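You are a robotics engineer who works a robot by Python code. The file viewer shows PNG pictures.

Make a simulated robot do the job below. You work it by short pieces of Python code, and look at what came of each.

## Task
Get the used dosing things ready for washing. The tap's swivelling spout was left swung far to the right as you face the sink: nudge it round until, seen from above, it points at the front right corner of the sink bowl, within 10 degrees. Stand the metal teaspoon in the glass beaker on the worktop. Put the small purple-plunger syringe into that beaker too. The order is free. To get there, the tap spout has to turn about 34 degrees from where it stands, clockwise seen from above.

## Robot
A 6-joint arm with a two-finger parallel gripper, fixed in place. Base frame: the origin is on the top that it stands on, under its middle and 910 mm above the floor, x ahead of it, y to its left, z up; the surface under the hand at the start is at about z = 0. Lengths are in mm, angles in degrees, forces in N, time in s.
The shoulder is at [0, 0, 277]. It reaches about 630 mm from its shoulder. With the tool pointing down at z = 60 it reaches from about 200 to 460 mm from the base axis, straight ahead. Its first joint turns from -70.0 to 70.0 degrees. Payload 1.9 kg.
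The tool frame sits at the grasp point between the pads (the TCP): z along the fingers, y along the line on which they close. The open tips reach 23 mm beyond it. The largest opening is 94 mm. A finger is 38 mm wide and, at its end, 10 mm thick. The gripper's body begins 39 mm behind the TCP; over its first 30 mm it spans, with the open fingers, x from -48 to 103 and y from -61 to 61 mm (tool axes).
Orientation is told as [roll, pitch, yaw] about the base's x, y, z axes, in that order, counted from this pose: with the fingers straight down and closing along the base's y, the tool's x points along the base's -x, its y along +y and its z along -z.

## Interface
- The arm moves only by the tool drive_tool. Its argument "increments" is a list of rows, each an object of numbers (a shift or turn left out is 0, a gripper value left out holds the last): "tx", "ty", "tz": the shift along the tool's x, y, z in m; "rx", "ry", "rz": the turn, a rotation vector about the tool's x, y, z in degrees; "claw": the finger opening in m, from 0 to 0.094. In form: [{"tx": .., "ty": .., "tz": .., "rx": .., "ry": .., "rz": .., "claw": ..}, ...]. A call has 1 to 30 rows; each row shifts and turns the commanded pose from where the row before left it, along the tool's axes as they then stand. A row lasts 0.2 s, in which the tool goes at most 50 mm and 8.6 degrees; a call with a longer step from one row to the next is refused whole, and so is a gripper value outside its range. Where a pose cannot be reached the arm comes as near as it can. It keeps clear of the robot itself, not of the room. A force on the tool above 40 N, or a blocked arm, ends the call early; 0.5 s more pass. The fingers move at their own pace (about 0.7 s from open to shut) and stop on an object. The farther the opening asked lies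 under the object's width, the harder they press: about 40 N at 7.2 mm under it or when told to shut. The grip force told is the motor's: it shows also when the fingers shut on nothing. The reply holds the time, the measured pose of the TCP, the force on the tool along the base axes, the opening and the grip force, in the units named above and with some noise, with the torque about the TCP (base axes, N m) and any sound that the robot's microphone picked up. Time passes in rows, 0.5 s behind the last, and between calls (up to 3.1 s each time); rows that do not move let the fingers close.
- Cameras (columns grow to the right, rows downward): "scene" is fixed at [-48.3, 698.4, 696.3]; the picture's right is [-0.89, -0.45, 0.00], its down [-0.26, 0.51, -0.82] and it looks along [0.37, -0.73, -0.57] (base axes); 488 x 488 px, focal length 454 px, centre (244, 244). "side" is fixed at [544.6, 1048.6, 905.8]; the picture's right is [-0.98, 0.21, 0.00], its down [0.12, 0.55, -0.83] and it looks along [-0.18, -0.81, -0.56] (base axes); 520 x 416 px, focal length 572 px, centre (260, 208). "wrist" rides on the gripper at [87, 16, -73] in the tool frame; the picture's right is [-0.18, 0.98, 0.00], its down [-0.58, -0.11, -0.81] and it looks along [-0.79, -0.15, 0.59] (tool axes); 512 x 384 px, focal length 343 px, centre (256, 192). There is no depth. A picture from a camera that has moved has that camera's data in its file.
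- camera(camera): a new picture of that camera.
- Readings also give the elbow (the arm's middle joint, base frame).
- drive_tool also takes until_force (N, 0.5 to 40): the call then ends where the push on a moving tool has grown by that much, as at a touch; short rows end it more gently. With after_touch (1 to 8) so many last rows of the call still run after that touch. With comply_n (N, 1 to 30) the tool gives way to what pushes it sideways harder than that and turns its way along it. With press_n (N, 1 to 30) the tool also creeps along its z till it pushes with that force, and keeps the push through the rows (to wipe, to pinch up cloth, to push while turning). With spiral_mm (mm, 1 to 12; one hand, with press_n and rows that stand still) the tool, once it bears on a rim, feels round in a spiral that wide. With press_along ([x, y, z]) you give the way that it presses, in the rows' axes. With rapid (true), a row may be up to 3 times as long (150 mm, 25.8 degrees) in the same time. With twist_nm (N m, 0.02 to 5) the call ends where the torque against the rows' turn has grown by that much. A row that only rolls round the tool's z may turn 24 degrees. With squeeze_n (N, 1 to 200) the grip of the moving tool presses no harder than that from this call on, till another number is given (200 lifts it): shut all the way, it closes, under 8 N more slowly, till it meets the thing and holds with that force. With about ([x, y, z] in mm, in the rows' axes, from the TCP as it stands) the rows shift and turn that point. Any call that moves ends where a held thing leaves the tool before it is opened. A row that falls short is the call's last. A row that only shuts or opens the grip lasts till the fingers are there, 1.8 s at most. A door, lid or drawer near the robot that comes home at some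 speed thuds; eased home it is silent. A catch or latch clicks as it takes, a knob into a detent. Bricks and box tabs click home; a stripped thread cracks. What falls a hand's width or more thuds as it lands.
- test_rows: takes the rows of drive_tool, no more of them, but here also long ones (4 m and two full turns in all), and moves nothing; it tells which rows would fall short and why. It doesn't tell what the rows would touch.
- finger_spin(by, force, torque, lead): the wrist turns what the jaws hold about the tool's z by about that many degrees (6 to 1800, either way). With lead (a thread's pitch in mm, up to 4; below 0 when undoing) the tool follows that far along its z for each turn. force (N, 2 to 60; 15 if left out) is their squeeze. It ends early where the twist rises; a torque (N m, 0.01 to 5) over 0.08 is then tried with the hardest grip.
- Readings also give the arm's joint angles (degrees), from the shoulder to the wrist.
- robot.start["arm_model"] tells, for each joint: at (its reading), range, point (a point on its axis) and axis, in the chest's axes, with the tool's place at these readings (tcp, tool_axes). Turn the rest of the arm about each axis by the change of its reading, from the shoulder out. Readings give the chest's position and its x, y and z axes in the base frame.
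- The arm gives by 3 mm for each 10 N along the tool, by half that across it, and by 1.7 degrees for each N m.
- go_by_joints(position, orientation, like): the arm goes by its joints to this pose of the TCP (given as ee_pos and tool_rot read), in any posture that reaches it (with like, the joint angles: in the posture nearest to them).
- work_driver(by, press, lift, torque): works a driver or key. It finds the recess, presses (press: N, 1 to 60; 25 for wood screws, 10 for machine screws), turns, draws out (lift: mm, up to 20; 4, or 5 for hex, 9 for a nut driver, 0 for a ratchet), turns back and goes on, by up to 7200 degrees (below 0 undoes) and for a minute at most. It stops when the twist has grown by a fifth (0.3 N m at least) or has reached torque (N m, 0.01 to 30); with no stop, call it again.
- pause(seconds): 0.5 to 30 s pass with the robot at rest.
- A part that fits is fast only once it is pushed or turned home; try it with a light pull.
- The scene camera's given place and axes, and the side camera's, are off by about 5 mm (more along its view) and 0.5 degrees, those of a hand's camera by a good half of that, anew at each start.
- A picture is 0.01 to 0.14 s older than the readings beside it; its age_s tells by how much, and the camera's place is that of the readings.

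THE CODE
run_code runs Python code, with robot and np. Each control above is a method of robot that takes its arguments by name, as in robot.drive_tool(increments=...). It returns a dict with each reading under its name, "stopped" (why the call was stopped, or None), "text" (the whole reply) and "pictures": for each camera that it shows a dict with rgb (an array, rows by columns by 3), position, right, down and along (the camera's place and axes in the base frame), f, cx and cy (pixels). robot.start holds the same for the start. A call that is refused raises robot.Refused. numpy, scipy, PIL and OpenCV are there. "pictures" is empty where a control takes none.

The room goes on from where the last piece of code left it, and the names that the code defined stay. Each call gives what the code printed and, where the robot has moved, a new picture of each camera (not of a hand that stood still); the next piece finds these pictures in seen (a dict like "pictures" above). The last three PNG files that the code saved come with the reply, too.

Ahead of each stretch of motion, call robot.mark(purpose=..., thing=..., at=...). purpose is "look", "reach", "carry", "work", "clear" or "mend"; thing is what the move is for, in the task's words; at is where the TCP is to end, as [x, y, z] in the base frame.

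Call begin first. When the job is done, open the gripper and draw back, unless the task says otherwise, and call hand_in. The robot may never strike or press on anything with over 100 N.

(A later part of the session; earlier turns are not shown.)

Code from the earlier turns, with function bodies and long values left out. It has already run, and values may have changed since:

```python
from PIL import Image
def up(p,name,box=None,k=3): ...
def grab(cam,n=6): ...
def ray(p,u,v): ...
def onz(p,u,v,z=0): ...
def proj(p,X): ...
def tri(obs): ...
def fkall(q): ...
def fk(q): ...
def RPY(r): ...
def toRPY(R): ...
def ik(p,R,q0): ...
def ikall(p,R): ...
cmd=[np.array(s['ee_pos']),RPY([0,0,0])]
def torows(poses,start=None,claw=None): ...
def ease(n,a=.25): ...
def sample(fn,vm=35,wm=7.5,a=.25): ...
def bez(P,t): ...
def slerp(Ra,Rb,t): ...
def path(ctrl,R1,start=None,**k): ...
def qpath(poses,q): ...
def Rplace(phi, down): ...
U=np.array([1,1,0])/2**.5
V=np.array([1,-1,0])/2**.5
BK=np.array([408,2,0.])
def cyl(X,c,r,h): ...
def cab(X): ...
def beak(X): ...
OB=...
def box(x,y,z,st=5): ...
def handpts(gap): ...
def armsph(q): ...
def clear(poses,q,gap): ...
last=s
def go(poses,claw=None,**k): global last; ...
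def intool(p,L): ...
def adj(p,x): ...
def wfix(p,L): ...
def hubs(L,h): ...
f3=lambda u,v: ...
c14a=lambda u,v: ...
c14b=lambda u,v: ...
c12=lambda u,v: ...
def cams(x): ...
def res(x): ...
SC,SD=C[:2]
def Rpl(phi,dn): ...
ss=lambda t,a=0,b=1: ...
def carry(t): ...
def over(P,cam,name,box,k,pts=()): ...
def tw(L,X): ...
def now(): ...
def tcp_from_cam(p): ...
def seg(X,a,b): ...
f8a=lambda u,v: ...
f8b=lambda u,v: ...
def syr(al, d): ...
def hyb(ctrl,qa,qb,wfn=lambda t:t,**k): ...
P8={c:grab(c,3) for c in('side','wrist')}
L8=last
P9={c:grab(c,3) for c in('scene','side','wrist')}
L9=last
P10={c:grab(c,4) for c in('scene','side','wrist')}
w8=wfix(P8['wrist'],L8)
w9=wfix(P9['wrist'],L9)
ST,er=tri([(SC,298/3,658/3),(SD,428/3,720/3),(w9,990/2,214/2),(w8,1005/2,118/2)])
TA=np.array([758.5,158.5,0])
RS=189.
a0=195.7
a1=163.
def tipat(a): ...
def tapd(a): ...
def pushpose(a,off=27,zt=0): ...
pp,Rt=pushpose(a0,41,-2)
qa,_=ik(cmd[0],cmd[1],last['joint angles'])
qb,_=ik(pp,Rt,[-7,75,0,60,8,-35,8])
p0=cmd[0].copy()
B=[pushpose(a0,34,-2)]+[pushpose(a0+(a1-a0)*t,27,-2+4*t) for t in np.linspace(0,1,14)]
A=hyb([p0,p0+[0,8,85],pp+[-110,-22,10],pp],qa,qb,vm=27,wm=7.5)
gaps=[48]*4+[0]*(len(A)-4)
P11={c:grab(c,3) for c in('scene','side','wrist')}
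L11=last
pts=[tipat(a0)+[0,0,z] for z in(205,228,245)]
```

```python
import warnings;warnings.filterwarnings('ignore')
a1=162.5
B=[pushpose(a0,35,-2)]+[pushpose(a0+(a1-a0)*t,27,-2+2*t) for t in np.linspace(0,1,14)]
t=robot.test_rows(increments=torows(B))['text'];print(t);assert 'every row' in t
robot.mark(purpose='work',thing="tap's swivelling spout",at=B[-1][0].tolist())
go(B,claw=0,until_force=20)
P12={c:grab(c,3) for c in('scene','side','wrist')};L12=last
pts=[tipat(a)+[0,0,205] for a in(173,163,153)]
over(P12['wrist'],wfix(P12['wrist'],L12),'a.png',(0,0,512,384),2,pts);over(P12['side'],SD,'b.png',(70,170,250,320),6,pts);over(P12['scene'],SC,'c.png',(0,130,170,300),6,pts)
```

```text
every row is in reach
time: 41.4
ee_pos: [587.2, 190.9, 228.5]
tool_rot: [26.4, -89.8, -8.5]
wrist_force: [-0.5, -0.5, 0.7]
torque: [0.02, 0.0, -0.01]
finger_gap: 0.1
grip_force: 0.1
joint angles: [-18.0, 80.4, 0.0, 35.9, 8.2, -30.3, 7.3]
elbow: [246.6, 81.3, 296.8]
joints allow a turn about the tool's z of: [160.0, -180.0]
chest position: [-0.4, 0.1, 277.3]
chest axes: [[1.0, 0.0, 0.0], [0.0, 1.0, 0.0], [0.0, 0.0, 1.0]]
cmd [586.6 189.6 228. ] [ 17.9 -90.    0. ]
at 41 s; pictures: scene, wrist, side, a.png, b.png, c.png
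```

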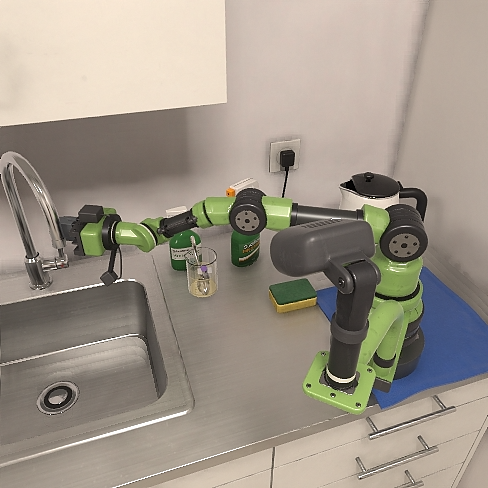

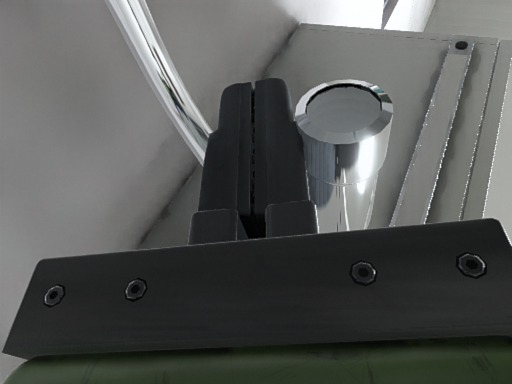

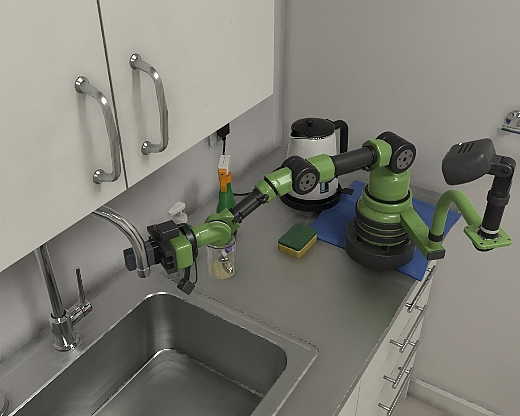

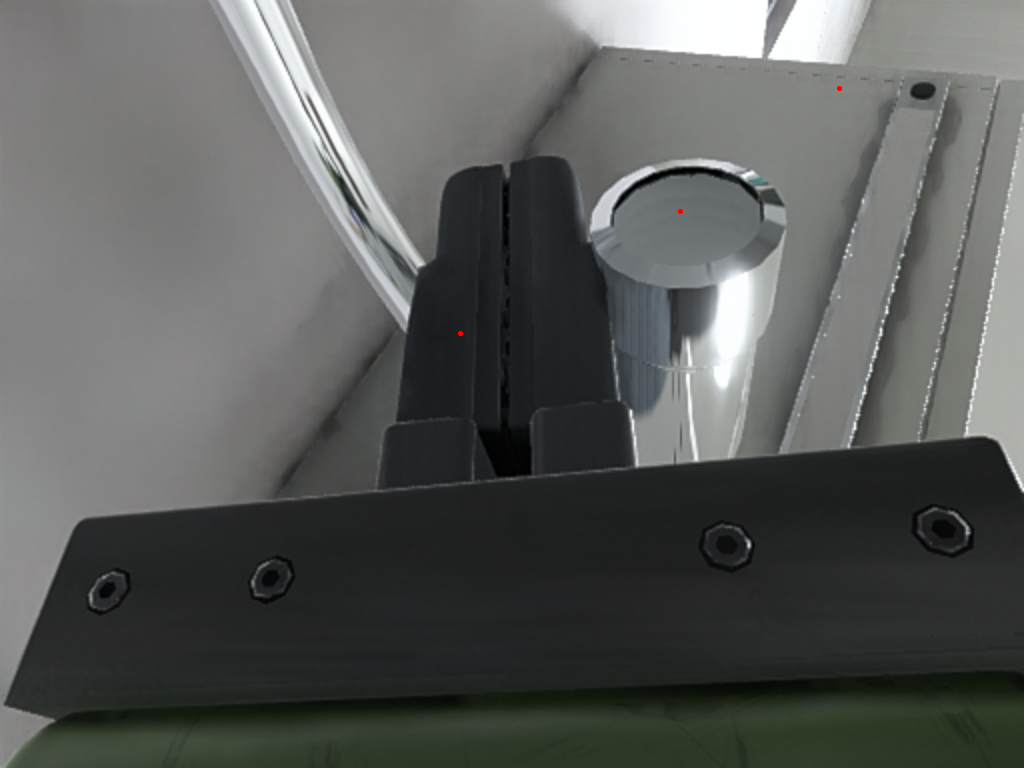

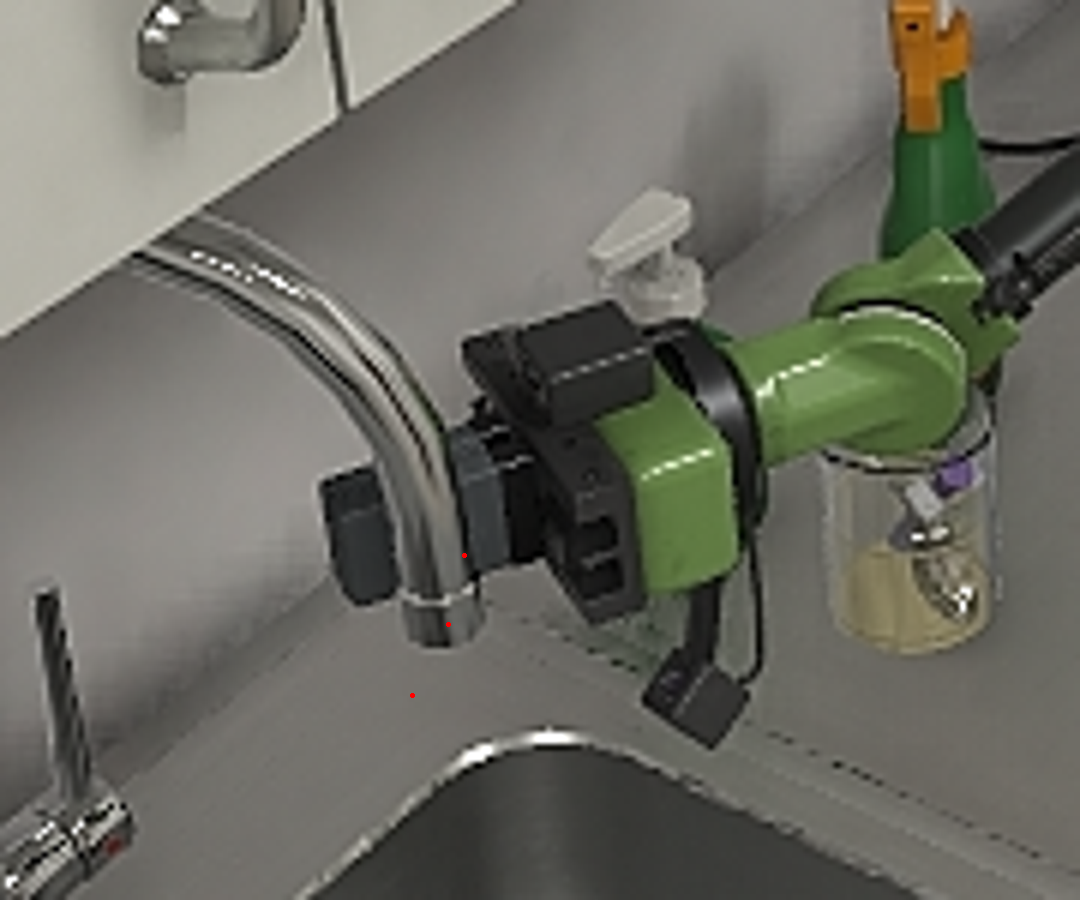

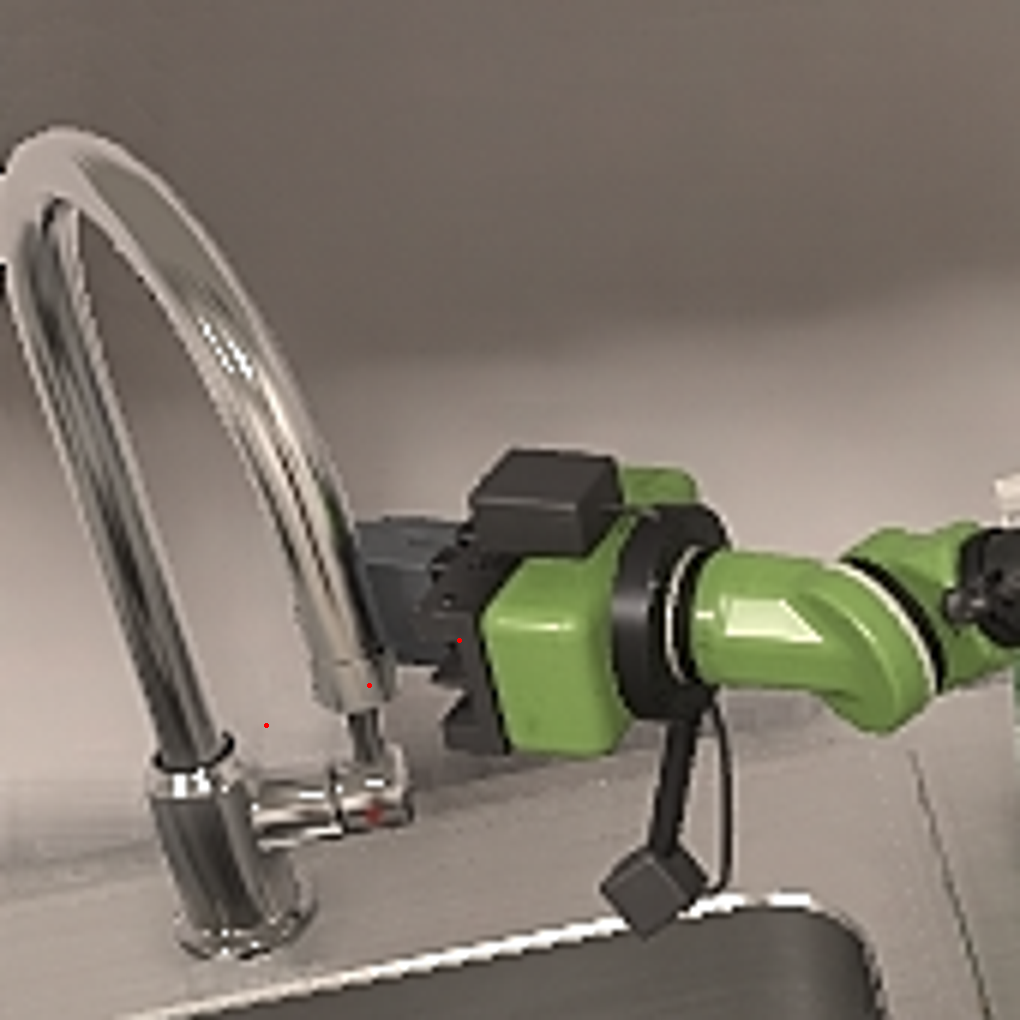

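```python
OB['tap']=tapd(162.3)
p0,Rc=cmd[0].copy(),cmd[1].copy()
pe=p0-Rc[:,2]*160-Rc[:,1]*12+[0,0,45]
A=path([p0-Rc[:,1]*22-Rc[:,2]*22,pe],Rc,vm=26)
gaps=[0 if (p-p0)@Rc[:,2]>-75 else 94 for p,R in A]
qa,_=ik(cmd[0],cmd[1],last['joint angles'])
c=clear(A,qa,gaps);t=robot.test_rows(increments=torows(A))['text'];print(c,t,gaps,[round(OB['tap'](handpts(g_)@R.T+p).min()) for (p,R),g_ in zip(A,gaps)])
assert 'every row' in t and all(v[0]>30 for k,v in c.items() if k!='tap')
robot.mark(purpose='clear',thing="tap's swivelling spout",at=pe.tolist())
go(A,claw=gaps)
P13={c:grab(c,4) for c in('scene','side')}
over(P13['scene'],SC,'a.png',(0,100,340,440),4,pts);over(P13['side'],SD,'b.png',(20,140,350,400),4,pts)
im=Image.new('RGB',(1400,1050))
for i,(p,b) in enumerate([(P13['scene'],(177,230,227,305)),(P13['side'],(194,212,244,287))]):
    im.paste(Image.fromarray(p['rgb'].astype(np.uint8)).crop(b).resize((700,1050),Image.BICUBIC),(700*i,0))
im.save('c.png')
```

```text
{'cab': (48.3, 4), 'beaker': (96.2, 4), 'soap': (104.5, 2), 'spray': (126.5, 7), 'kettle': (163.6, 0), 'sponge': (201.3, 7), 'head': (195.2, 7), 'table': (122.9, 0), 'spoon': (135.7, 3), 'tap': (7.5, 0)} every row is in reach [0, 0, 0, 94, 94, 94, 94, 94] [7, 17, 33, 44, 69, 93, 115, 125]
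time: 43.4
ee_pos: [436.3, 129.2, 274.3]
tool_rot: [49.8, -89.9, -31.7]
wrist_force: [0.8, -0.6, -0.6]
torque: [0.03, -0.02, 0.01]
finger_gap: 94.0
grip_force: 0.0
joint angles: [-15.5, 41.8, 0.0, 116.3, 20.4, -80.6, 24.0]
elbow: [185.0, 50.8, 454.0]
joints allow a turn about the tool's z of: [140.0, -190.0]
chest position: [-0.4, 0.1, 277.3]
chest axes: [[1.0, 0.0, 0.0], [0.0, 1.0, 0.0], [0.0, 0.0, 1.0]]
cmd [438. 129. 273.] [ 17.9 -90.    0. ]
at 43 s; pictures: scene, wrist, side, a.png, b.png, c.png
```

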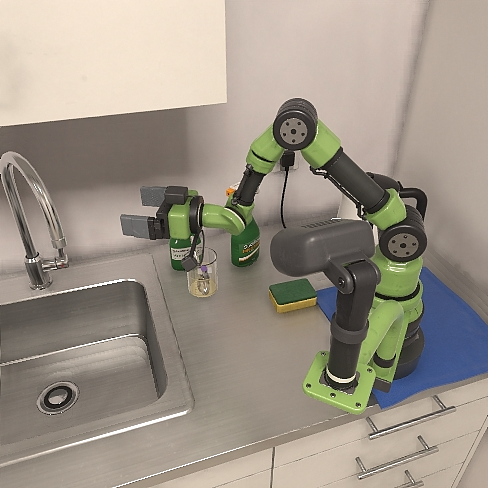

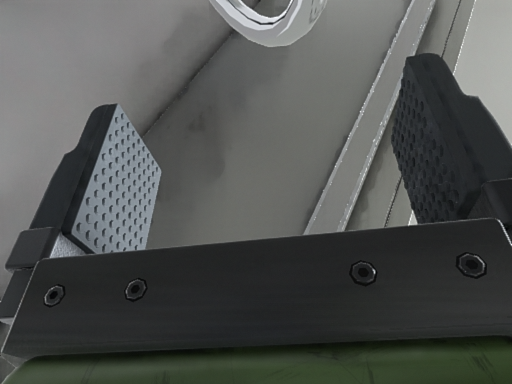

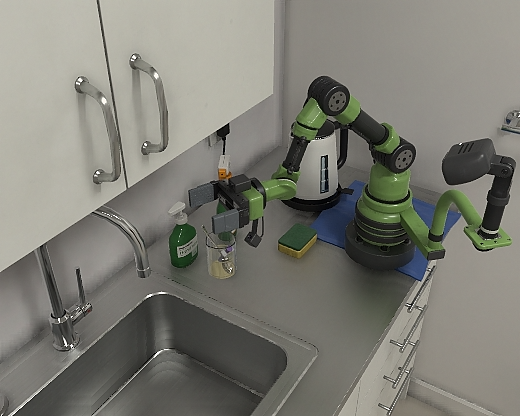

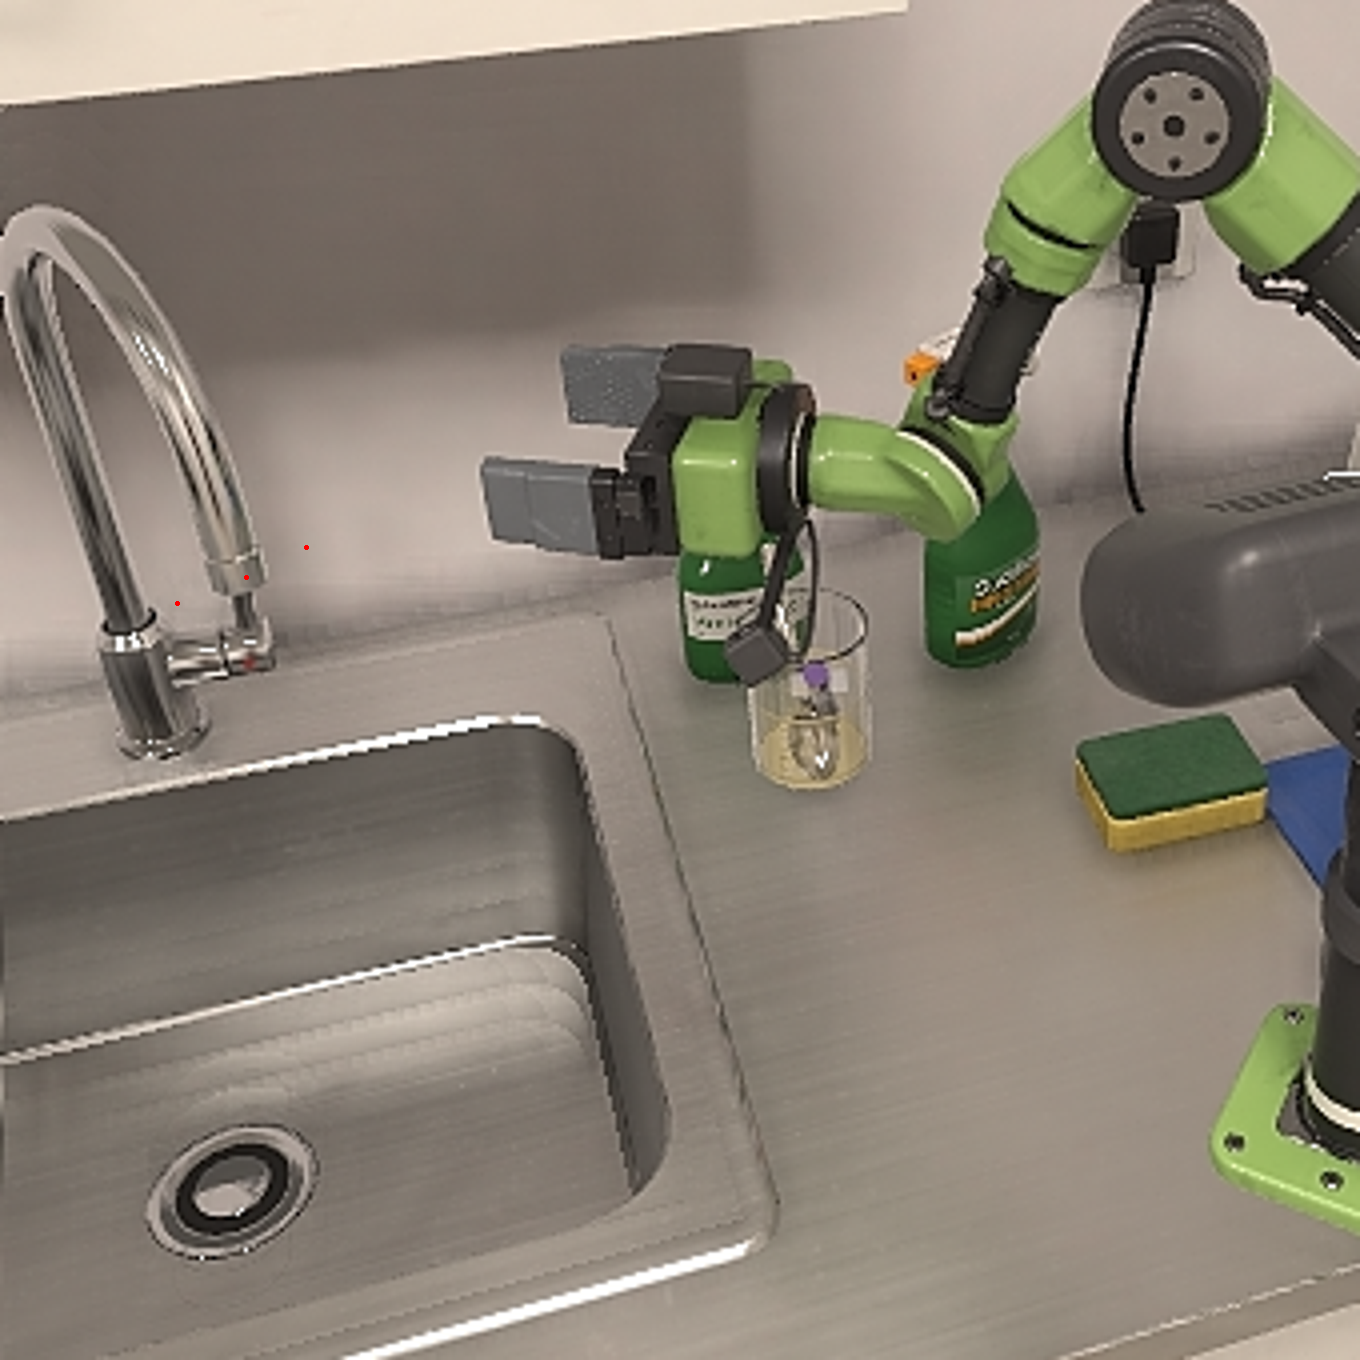

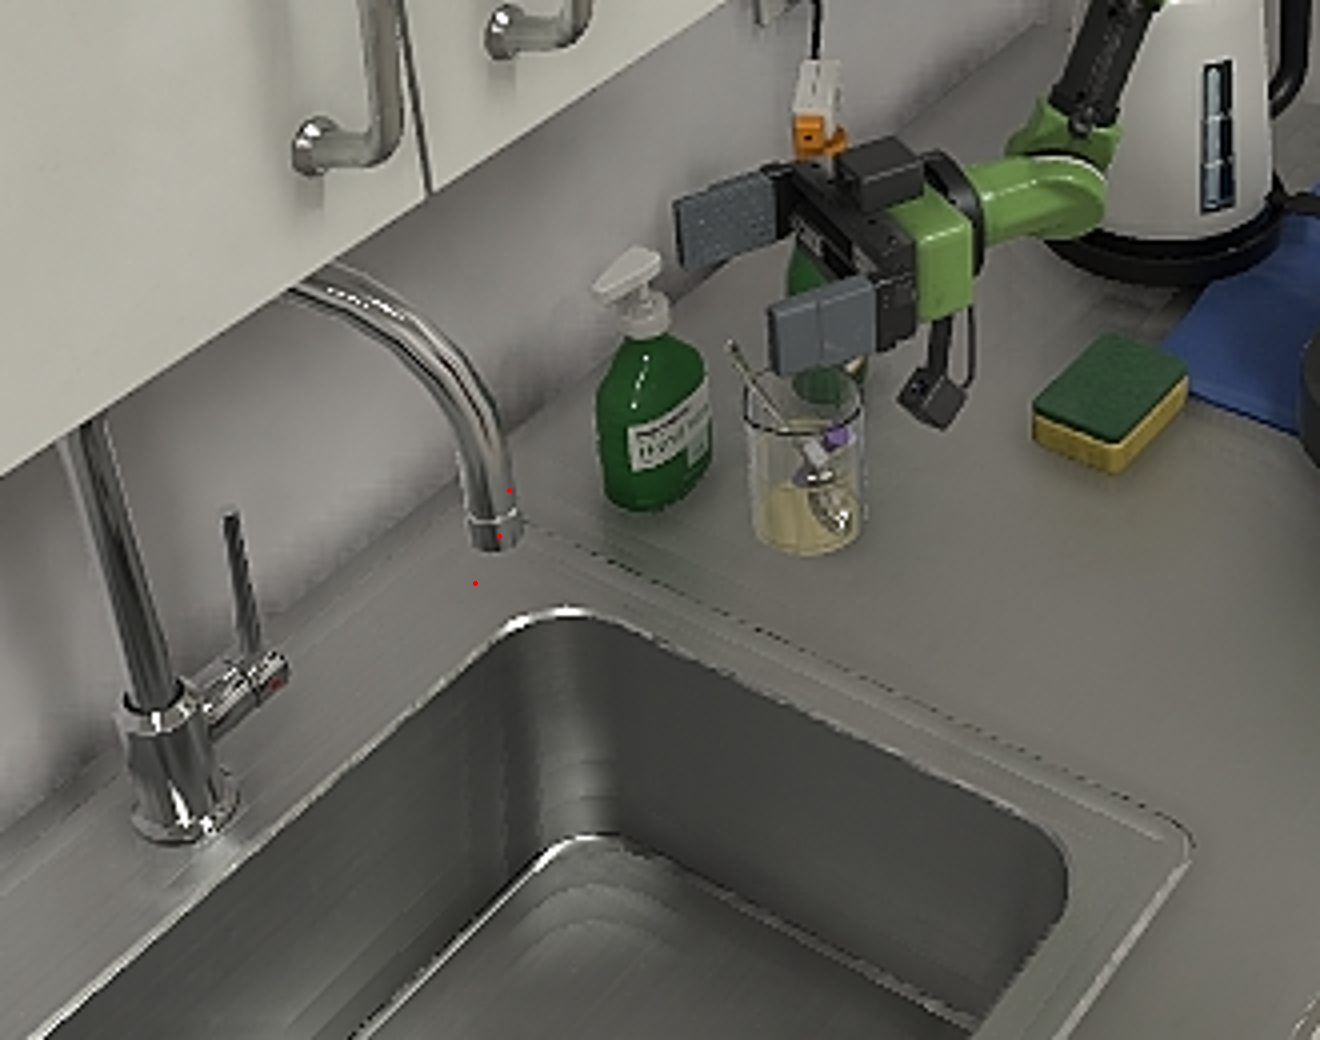

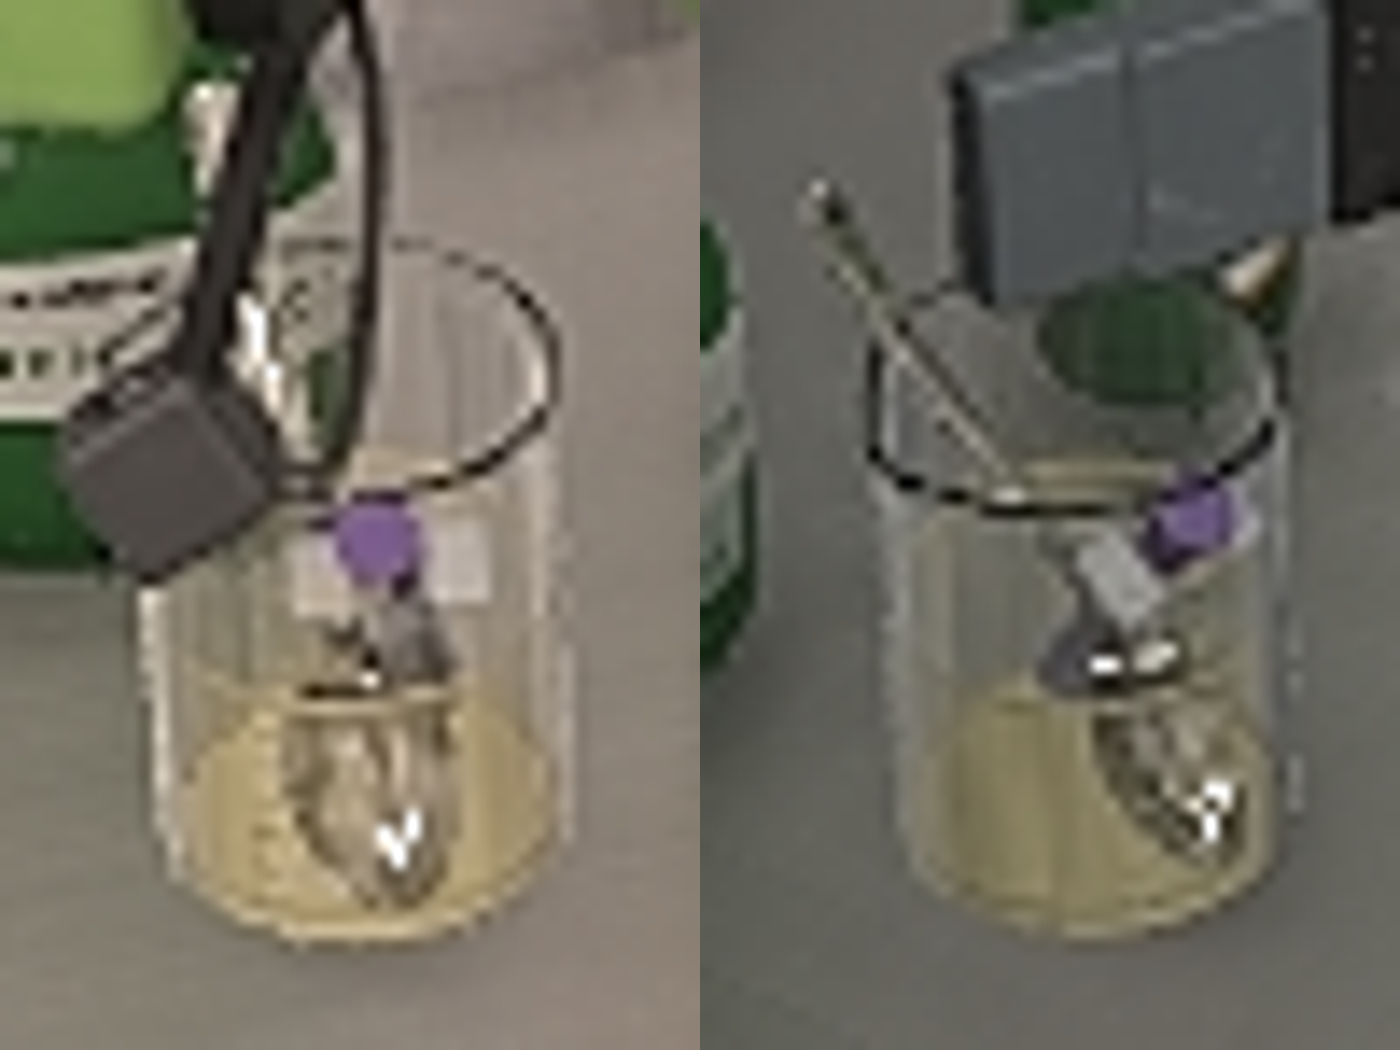

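```python
T,e_=tri([(SC,238/4,100+581/4),(SD,20+495/4,140+541/4)]);cn=U*416+V*3
az=lambda X:np.degrees(np.arctan2(X[1]-TA[1],X[0]-TA[0]))%360
print('spout',T,e_,az(T),'corner',az(cn),'turned',a0-az(T))
g1=lambda u,v:(SC,177+u/14,230+v/14);g2=lambda u,v:(SD,194+(u-700)/14,212+v/14)
for nm,a,b in[('plunger',(378,537),(1202,517)),('barrel end',(422,662),(1068,668)),('spoon tip',(392,912),(1228,868)),('spoon handle',(205,88),(818,188))]:
    X,e_=tri([g1(*a),g2(*b)]);print(nm,X-BK,e_)
```

```text
spout [579.7 217.1 204.8] [0.5 0.5] 161.8450882245731 corner 163.88609828716883 turned 33.8549117754269
plunger [-17.6  19.3  79.2] [0.5 0.5]
barrel end [  0.8 -20.7  18.1] [1. 1.]
spoon tip [-19.1  23.8   5.5] [0.2 0.2]
spoon handle [ 37.8 -23.3 124. ] [0.4 0.4]
at 43 s; pictures: none, as the robot has not moved
```

Request:
hand_in()

```text
Handed in.
```

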